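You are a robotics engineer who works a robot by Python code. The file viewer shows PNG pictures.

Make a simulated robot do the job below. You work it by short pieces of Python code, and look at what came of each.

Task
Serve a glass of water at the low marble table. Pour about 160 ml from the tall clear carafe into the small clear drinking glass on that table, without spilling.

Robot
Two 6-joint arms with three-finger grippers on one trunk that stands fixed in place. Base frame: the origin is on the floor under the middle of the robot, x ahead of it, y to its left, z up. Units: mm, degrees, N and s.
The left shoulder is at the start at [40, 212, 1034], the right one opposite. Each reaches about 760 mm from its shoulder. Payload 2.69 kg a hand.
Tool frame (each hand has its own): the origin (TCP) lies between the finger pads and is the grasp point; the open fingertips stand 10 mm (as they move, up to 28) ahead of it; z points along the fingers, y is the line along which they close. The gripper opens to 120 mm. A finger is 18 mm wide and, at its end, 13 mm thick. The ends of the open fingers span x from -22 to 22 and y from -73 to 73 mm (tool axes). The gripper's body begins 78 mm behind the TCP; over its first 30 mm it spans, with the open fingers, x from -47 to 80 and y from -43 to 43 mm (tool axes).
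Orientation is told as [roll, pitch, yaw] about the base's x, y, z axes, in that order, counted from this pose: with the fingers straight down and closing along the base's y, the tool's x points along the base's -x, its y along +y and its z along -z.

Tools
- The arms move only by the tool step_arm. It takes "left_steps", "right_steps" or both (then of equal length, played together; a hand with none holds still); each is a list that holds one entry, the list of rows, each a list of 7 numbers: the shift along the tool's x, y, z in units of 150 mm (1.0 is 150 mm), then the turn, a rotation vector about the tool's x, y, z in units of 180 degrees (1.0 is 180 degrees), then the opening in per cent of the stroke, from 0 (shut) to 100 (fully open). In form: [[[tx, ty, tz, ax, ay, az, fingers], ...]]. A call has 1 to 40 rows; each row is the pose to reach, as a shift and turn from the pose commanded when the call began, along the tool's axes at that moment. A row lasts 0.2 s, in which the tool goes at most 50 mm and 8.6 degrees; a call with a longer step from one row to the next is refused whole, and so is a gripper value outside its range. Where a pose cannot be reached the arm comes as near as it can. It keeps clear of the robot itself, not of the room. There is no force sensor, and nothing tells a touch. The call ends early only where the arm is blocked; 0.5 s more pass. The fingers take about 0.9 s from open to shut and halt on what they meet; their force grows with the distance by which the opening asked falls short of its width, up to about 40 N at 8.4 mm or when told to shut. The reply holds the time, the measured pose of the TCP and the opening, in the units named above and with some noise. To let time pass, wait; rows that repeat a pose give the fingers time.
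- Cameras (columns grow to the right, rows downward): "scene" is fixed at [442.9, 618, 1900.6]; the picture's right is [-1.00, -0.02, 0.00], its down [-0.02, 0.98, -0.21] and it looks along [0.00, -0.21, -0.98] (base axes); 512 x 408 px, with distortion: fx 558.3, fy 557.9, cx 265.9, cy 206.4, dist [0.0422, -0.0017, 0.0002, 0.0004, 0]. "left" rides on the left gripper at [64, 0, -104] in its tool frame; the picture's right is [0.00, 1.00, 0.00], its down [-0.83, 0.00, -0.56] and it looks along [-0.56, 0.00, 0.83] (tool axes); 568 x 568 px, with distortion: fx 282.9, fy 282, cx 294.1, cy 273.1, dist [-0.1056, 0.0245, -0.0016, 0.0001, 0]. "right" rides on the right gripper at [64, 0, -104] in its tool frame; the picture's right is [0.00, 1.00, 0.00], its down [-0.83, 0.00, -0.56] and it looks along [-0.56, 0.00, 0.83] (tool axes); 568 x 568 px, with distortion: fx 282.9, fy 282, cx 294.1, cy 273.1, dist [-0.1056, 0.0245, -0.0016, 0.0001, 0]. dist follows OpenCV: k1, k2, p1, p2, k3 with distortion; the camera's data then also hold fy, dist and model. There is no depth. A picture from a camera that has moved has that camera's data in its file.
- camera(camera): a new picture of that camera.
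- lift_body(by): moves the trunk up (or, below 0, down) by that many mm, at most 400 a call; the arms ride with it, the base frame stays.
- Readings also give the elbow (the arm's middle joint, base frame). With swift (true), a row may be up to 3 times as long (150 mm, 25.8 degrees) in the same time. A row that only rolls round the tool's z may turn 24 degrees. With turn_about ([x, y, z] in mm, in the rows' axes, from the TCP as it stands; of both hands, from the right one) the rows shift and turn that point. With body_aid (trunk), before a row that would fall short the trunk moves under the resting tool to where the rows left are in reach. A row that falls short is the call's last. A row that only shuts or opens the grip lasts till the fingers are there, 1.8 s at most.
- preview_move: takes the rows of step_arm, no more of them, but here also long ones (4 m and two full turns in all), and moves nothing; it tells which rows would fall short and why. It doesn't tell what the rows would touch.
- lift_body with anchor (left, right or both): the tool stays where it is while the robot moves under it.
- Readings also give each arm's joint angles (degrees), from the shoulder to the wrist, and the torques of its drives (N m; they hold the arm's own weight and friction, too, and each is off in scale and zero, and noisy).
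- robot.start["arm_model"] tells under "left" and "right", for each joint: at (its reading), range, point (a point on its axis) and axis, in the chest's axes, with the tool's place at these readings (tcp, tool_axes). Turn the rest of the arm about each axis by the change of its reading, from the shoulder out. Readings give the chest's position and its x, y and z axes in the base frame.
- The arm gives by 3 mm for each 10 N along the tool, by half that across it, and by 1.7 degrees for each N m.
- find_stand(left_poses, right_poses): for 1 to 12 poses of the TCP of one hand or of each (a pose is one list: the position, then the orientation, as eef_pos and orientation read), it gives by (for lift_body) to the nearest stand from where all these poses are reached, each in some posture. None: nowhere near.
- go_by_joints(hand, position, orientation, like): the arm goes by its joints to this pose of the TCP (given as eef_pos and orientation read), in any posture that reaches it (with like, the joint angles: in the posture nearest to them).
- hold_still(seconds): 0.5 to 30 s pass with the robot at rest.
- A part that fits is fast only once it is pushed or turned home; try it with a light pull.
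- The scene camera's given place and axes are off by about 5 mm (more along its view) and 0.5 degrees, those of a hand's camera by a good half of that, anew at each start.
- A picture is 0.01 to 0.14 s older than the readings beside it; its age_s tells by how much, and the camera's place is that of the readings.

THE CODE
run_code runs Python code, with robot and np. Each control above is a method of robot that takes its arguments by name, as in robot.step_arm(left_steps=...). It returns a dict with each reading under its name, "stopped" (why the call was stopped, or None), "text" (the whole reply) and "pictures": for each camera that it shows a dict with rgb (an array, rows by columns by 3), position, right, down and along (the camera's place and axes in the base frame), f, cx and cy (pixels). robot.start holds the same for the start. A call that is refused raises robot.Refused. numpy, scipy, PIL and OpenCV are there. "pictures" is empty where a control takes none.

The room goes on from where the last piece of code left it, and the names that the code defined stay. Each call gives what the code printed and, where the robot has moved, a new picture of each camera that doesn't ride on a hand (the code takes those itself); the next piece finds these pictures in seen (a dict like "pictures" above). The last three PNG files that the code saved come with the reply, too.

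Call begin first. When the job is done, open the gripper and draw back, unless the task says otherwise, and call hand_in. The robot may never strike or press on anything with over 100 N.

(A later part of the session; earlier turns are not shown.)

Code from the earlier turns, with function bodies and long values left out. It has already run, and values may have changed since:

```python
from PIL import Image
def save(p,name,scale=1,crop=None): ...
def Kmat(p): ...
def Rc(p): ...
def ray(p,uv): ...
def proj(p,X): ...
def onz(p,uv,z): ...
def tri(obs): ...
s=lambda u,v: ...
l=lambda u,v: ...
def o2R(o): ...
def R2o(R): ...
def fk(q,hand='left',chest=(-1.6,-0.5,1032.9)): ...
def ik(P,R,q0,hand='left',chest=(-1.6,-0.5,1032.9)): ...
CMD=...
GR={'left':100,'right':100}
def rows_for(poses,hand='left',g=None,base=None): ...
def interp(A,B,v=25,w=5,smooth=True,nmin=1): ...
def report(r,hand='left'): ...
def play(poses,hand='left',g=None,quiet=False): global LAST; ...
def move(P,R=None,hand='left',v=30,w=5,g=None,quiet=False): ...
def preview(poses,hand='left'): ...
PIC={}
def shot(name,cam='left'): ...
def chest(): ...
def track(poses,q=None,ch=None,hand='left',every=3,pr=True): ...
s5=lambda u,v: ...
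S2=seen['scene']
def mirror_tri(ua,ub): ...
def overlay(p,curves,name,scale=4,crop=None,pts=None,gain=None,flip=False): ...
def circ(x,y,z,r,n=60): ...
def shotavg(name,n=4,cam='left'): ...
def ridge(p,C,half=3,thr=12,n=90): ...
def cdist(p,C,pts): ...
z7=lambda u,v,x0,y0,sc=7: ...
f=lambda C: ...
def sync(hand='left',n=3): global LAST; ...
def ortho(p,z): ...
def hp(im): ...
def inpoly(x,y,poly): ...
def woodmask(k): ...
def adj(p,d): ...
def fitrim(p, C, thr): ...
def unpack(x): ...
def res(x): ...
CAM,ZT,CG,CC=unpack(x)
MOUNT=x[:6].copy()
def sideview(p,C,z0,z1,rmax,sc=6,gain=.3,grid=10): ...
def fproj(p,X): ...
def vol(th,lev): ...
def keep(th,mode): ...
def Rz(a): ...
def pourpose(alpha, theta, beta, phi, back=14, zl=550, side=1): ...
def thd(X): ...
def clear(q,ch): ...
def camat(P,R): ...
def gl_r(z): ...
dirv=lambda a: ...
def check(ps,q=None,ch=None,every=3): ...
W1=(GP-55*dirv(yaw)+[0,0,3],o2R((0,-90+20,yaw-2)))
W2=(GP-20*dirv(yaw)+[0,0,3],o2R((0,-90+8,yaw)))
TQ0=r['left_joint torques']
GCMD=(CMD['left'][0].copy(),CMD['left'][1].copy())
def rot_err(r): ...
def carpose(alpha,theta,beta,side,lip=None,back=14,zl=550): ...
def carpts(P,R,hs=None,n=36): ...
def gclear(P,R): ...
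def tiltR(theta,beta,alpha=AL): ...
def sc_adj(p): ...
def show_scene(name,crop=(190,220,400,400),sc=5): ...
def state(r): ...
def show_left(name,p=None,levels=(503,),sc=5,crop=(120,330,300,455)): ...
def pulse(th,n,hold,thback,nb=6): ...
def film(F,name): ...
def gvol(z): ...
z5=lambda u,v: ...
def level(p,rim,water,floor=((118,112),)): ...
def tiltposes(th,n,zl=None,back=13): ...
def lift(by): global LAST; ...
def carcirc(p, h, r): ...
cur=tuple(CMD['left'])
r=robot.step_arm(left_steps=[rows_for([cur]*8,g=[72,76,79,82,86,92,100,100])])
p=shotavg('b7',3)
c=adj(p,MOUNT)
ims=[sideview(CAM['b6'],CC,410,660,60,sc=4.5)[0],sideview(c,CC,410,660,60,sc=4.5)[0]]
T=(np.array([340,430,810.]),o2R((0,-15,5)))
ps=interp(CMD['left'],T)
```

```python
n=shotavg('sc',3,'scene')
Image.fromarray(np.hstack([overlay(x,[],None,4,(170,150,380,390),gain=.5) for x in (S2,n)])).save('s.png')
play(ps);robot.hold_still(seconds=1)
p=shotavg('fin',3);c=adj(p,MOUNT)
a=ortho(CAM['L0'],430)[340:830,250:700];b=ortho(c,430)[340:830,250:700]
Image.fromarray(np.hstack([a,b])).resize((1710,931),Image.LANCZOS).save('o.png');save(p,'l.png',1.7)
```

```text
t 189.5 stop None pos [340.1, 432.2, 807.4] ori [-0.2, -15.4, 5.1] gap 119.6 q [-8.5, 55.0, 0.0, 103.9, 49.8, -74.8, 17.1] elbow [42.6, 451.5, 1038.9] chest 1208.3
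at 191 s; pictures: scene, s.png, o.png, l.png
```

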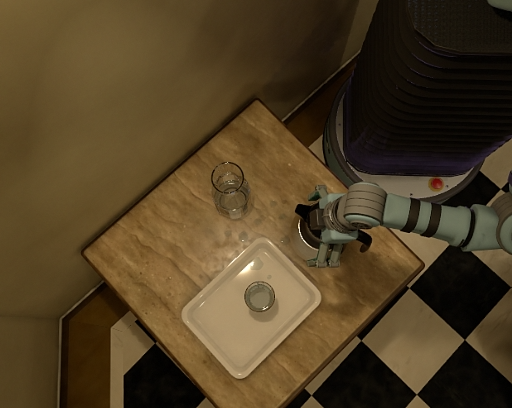

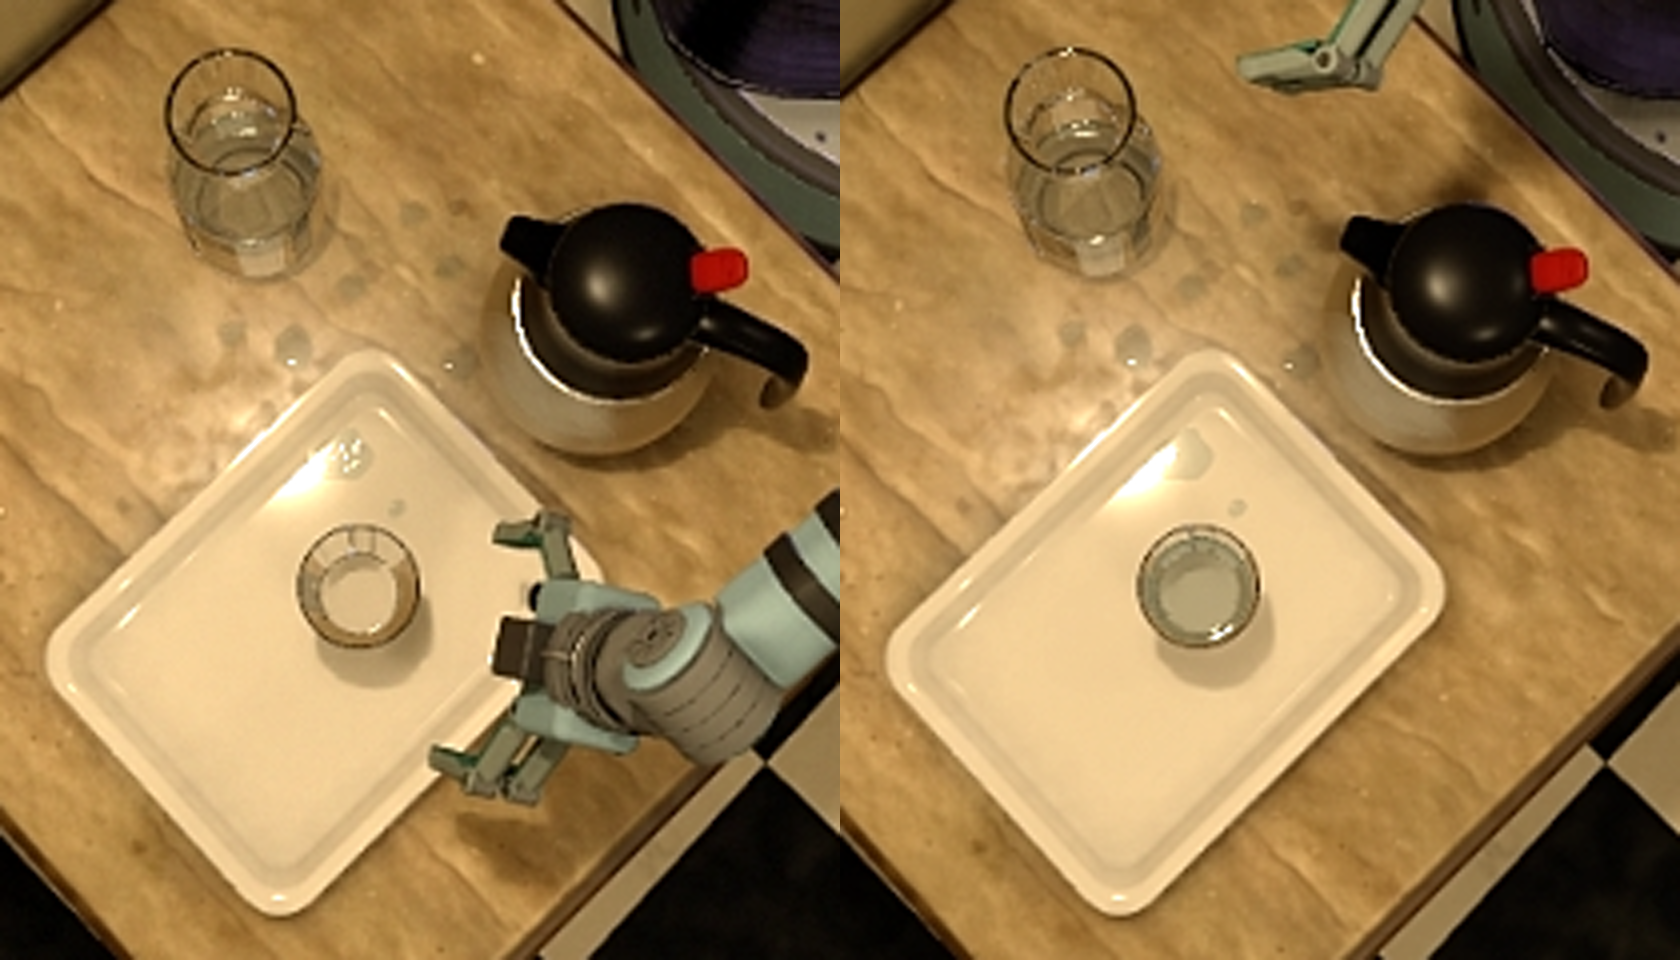

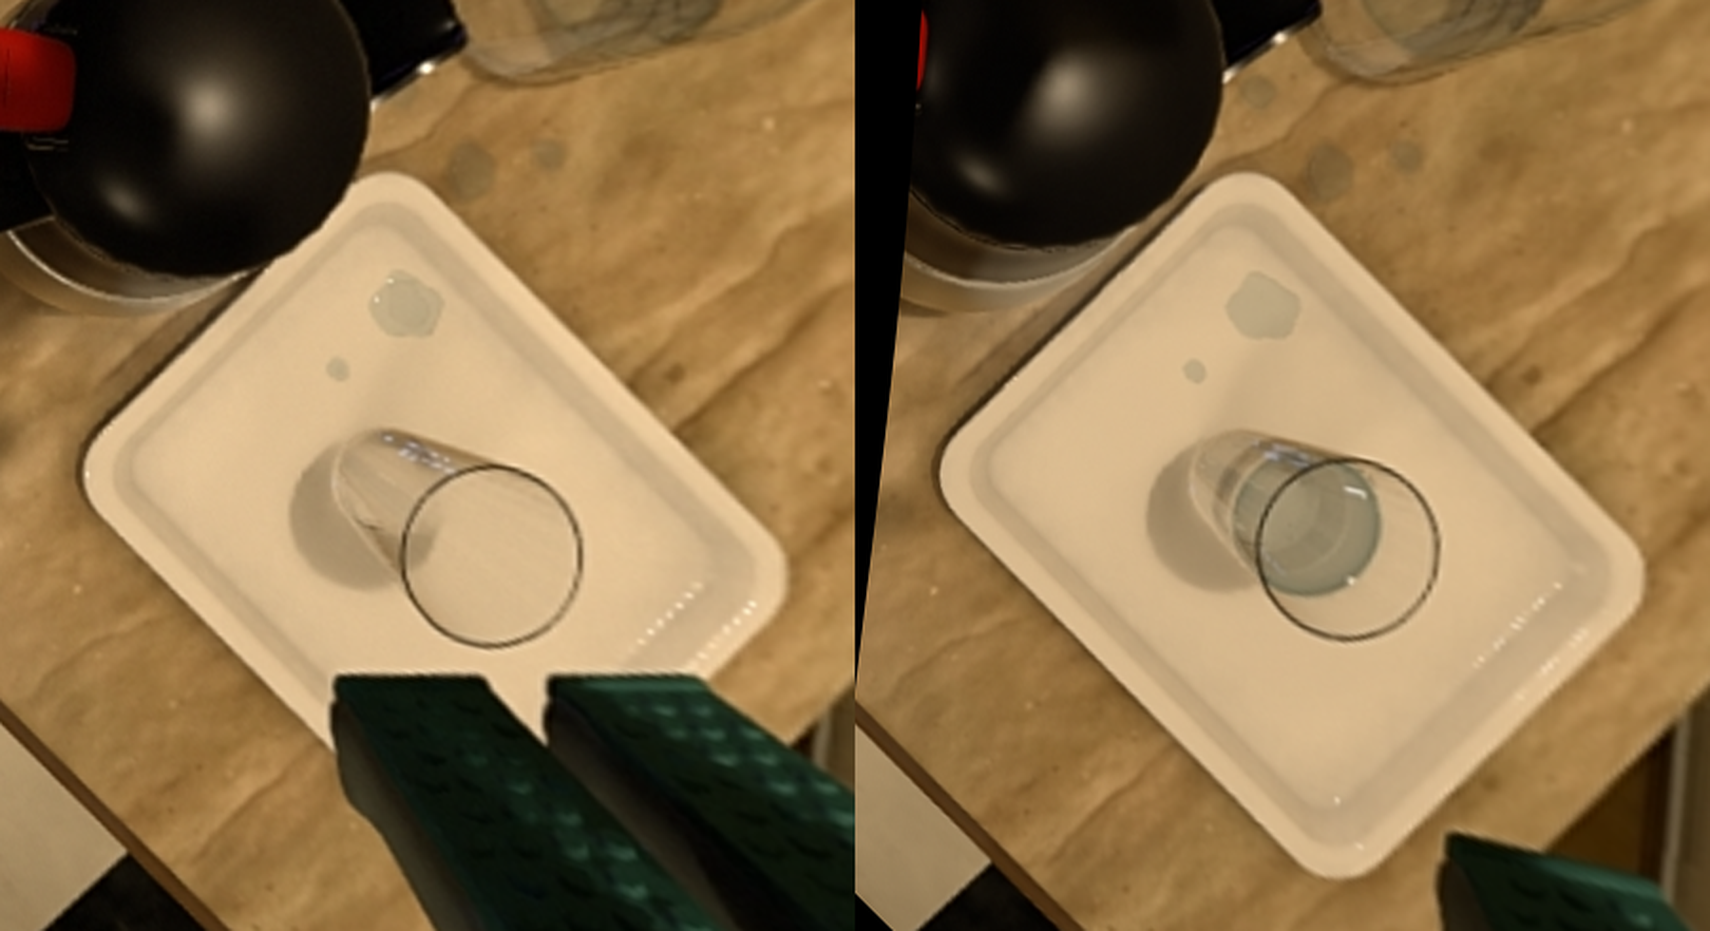

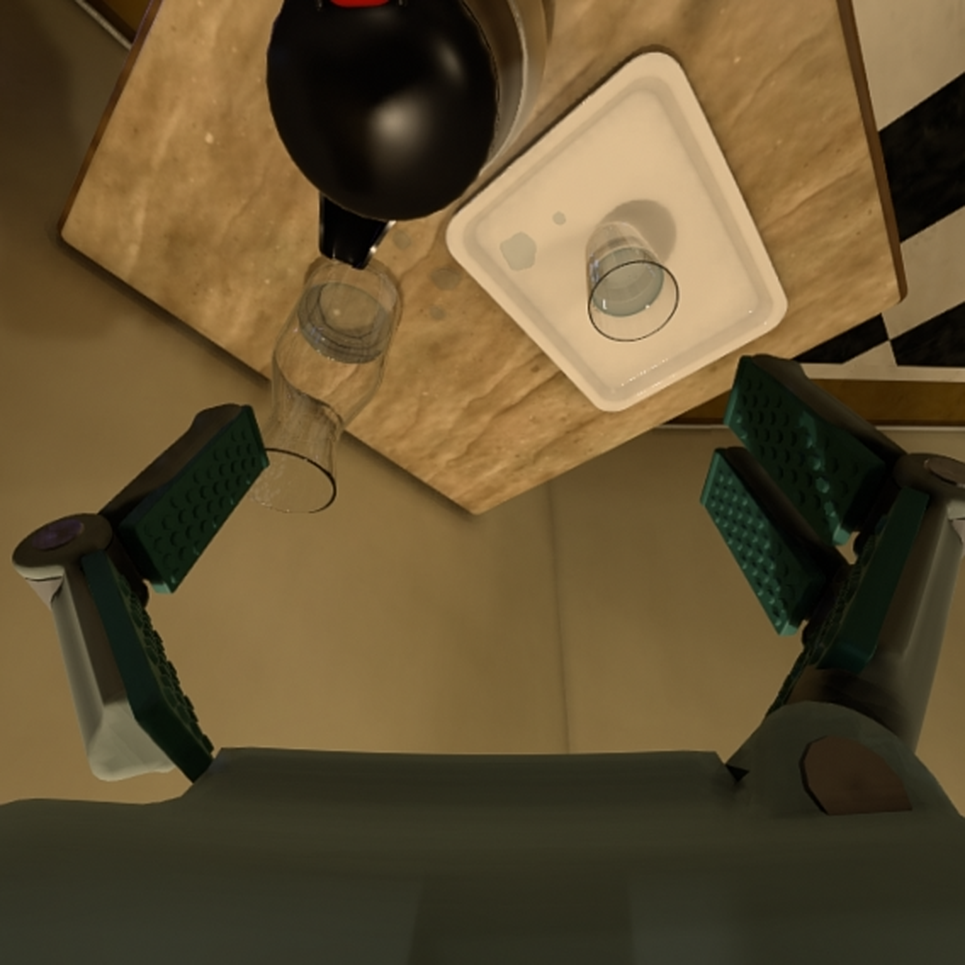

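Request:
hand_in()

```text
Handed in.
```

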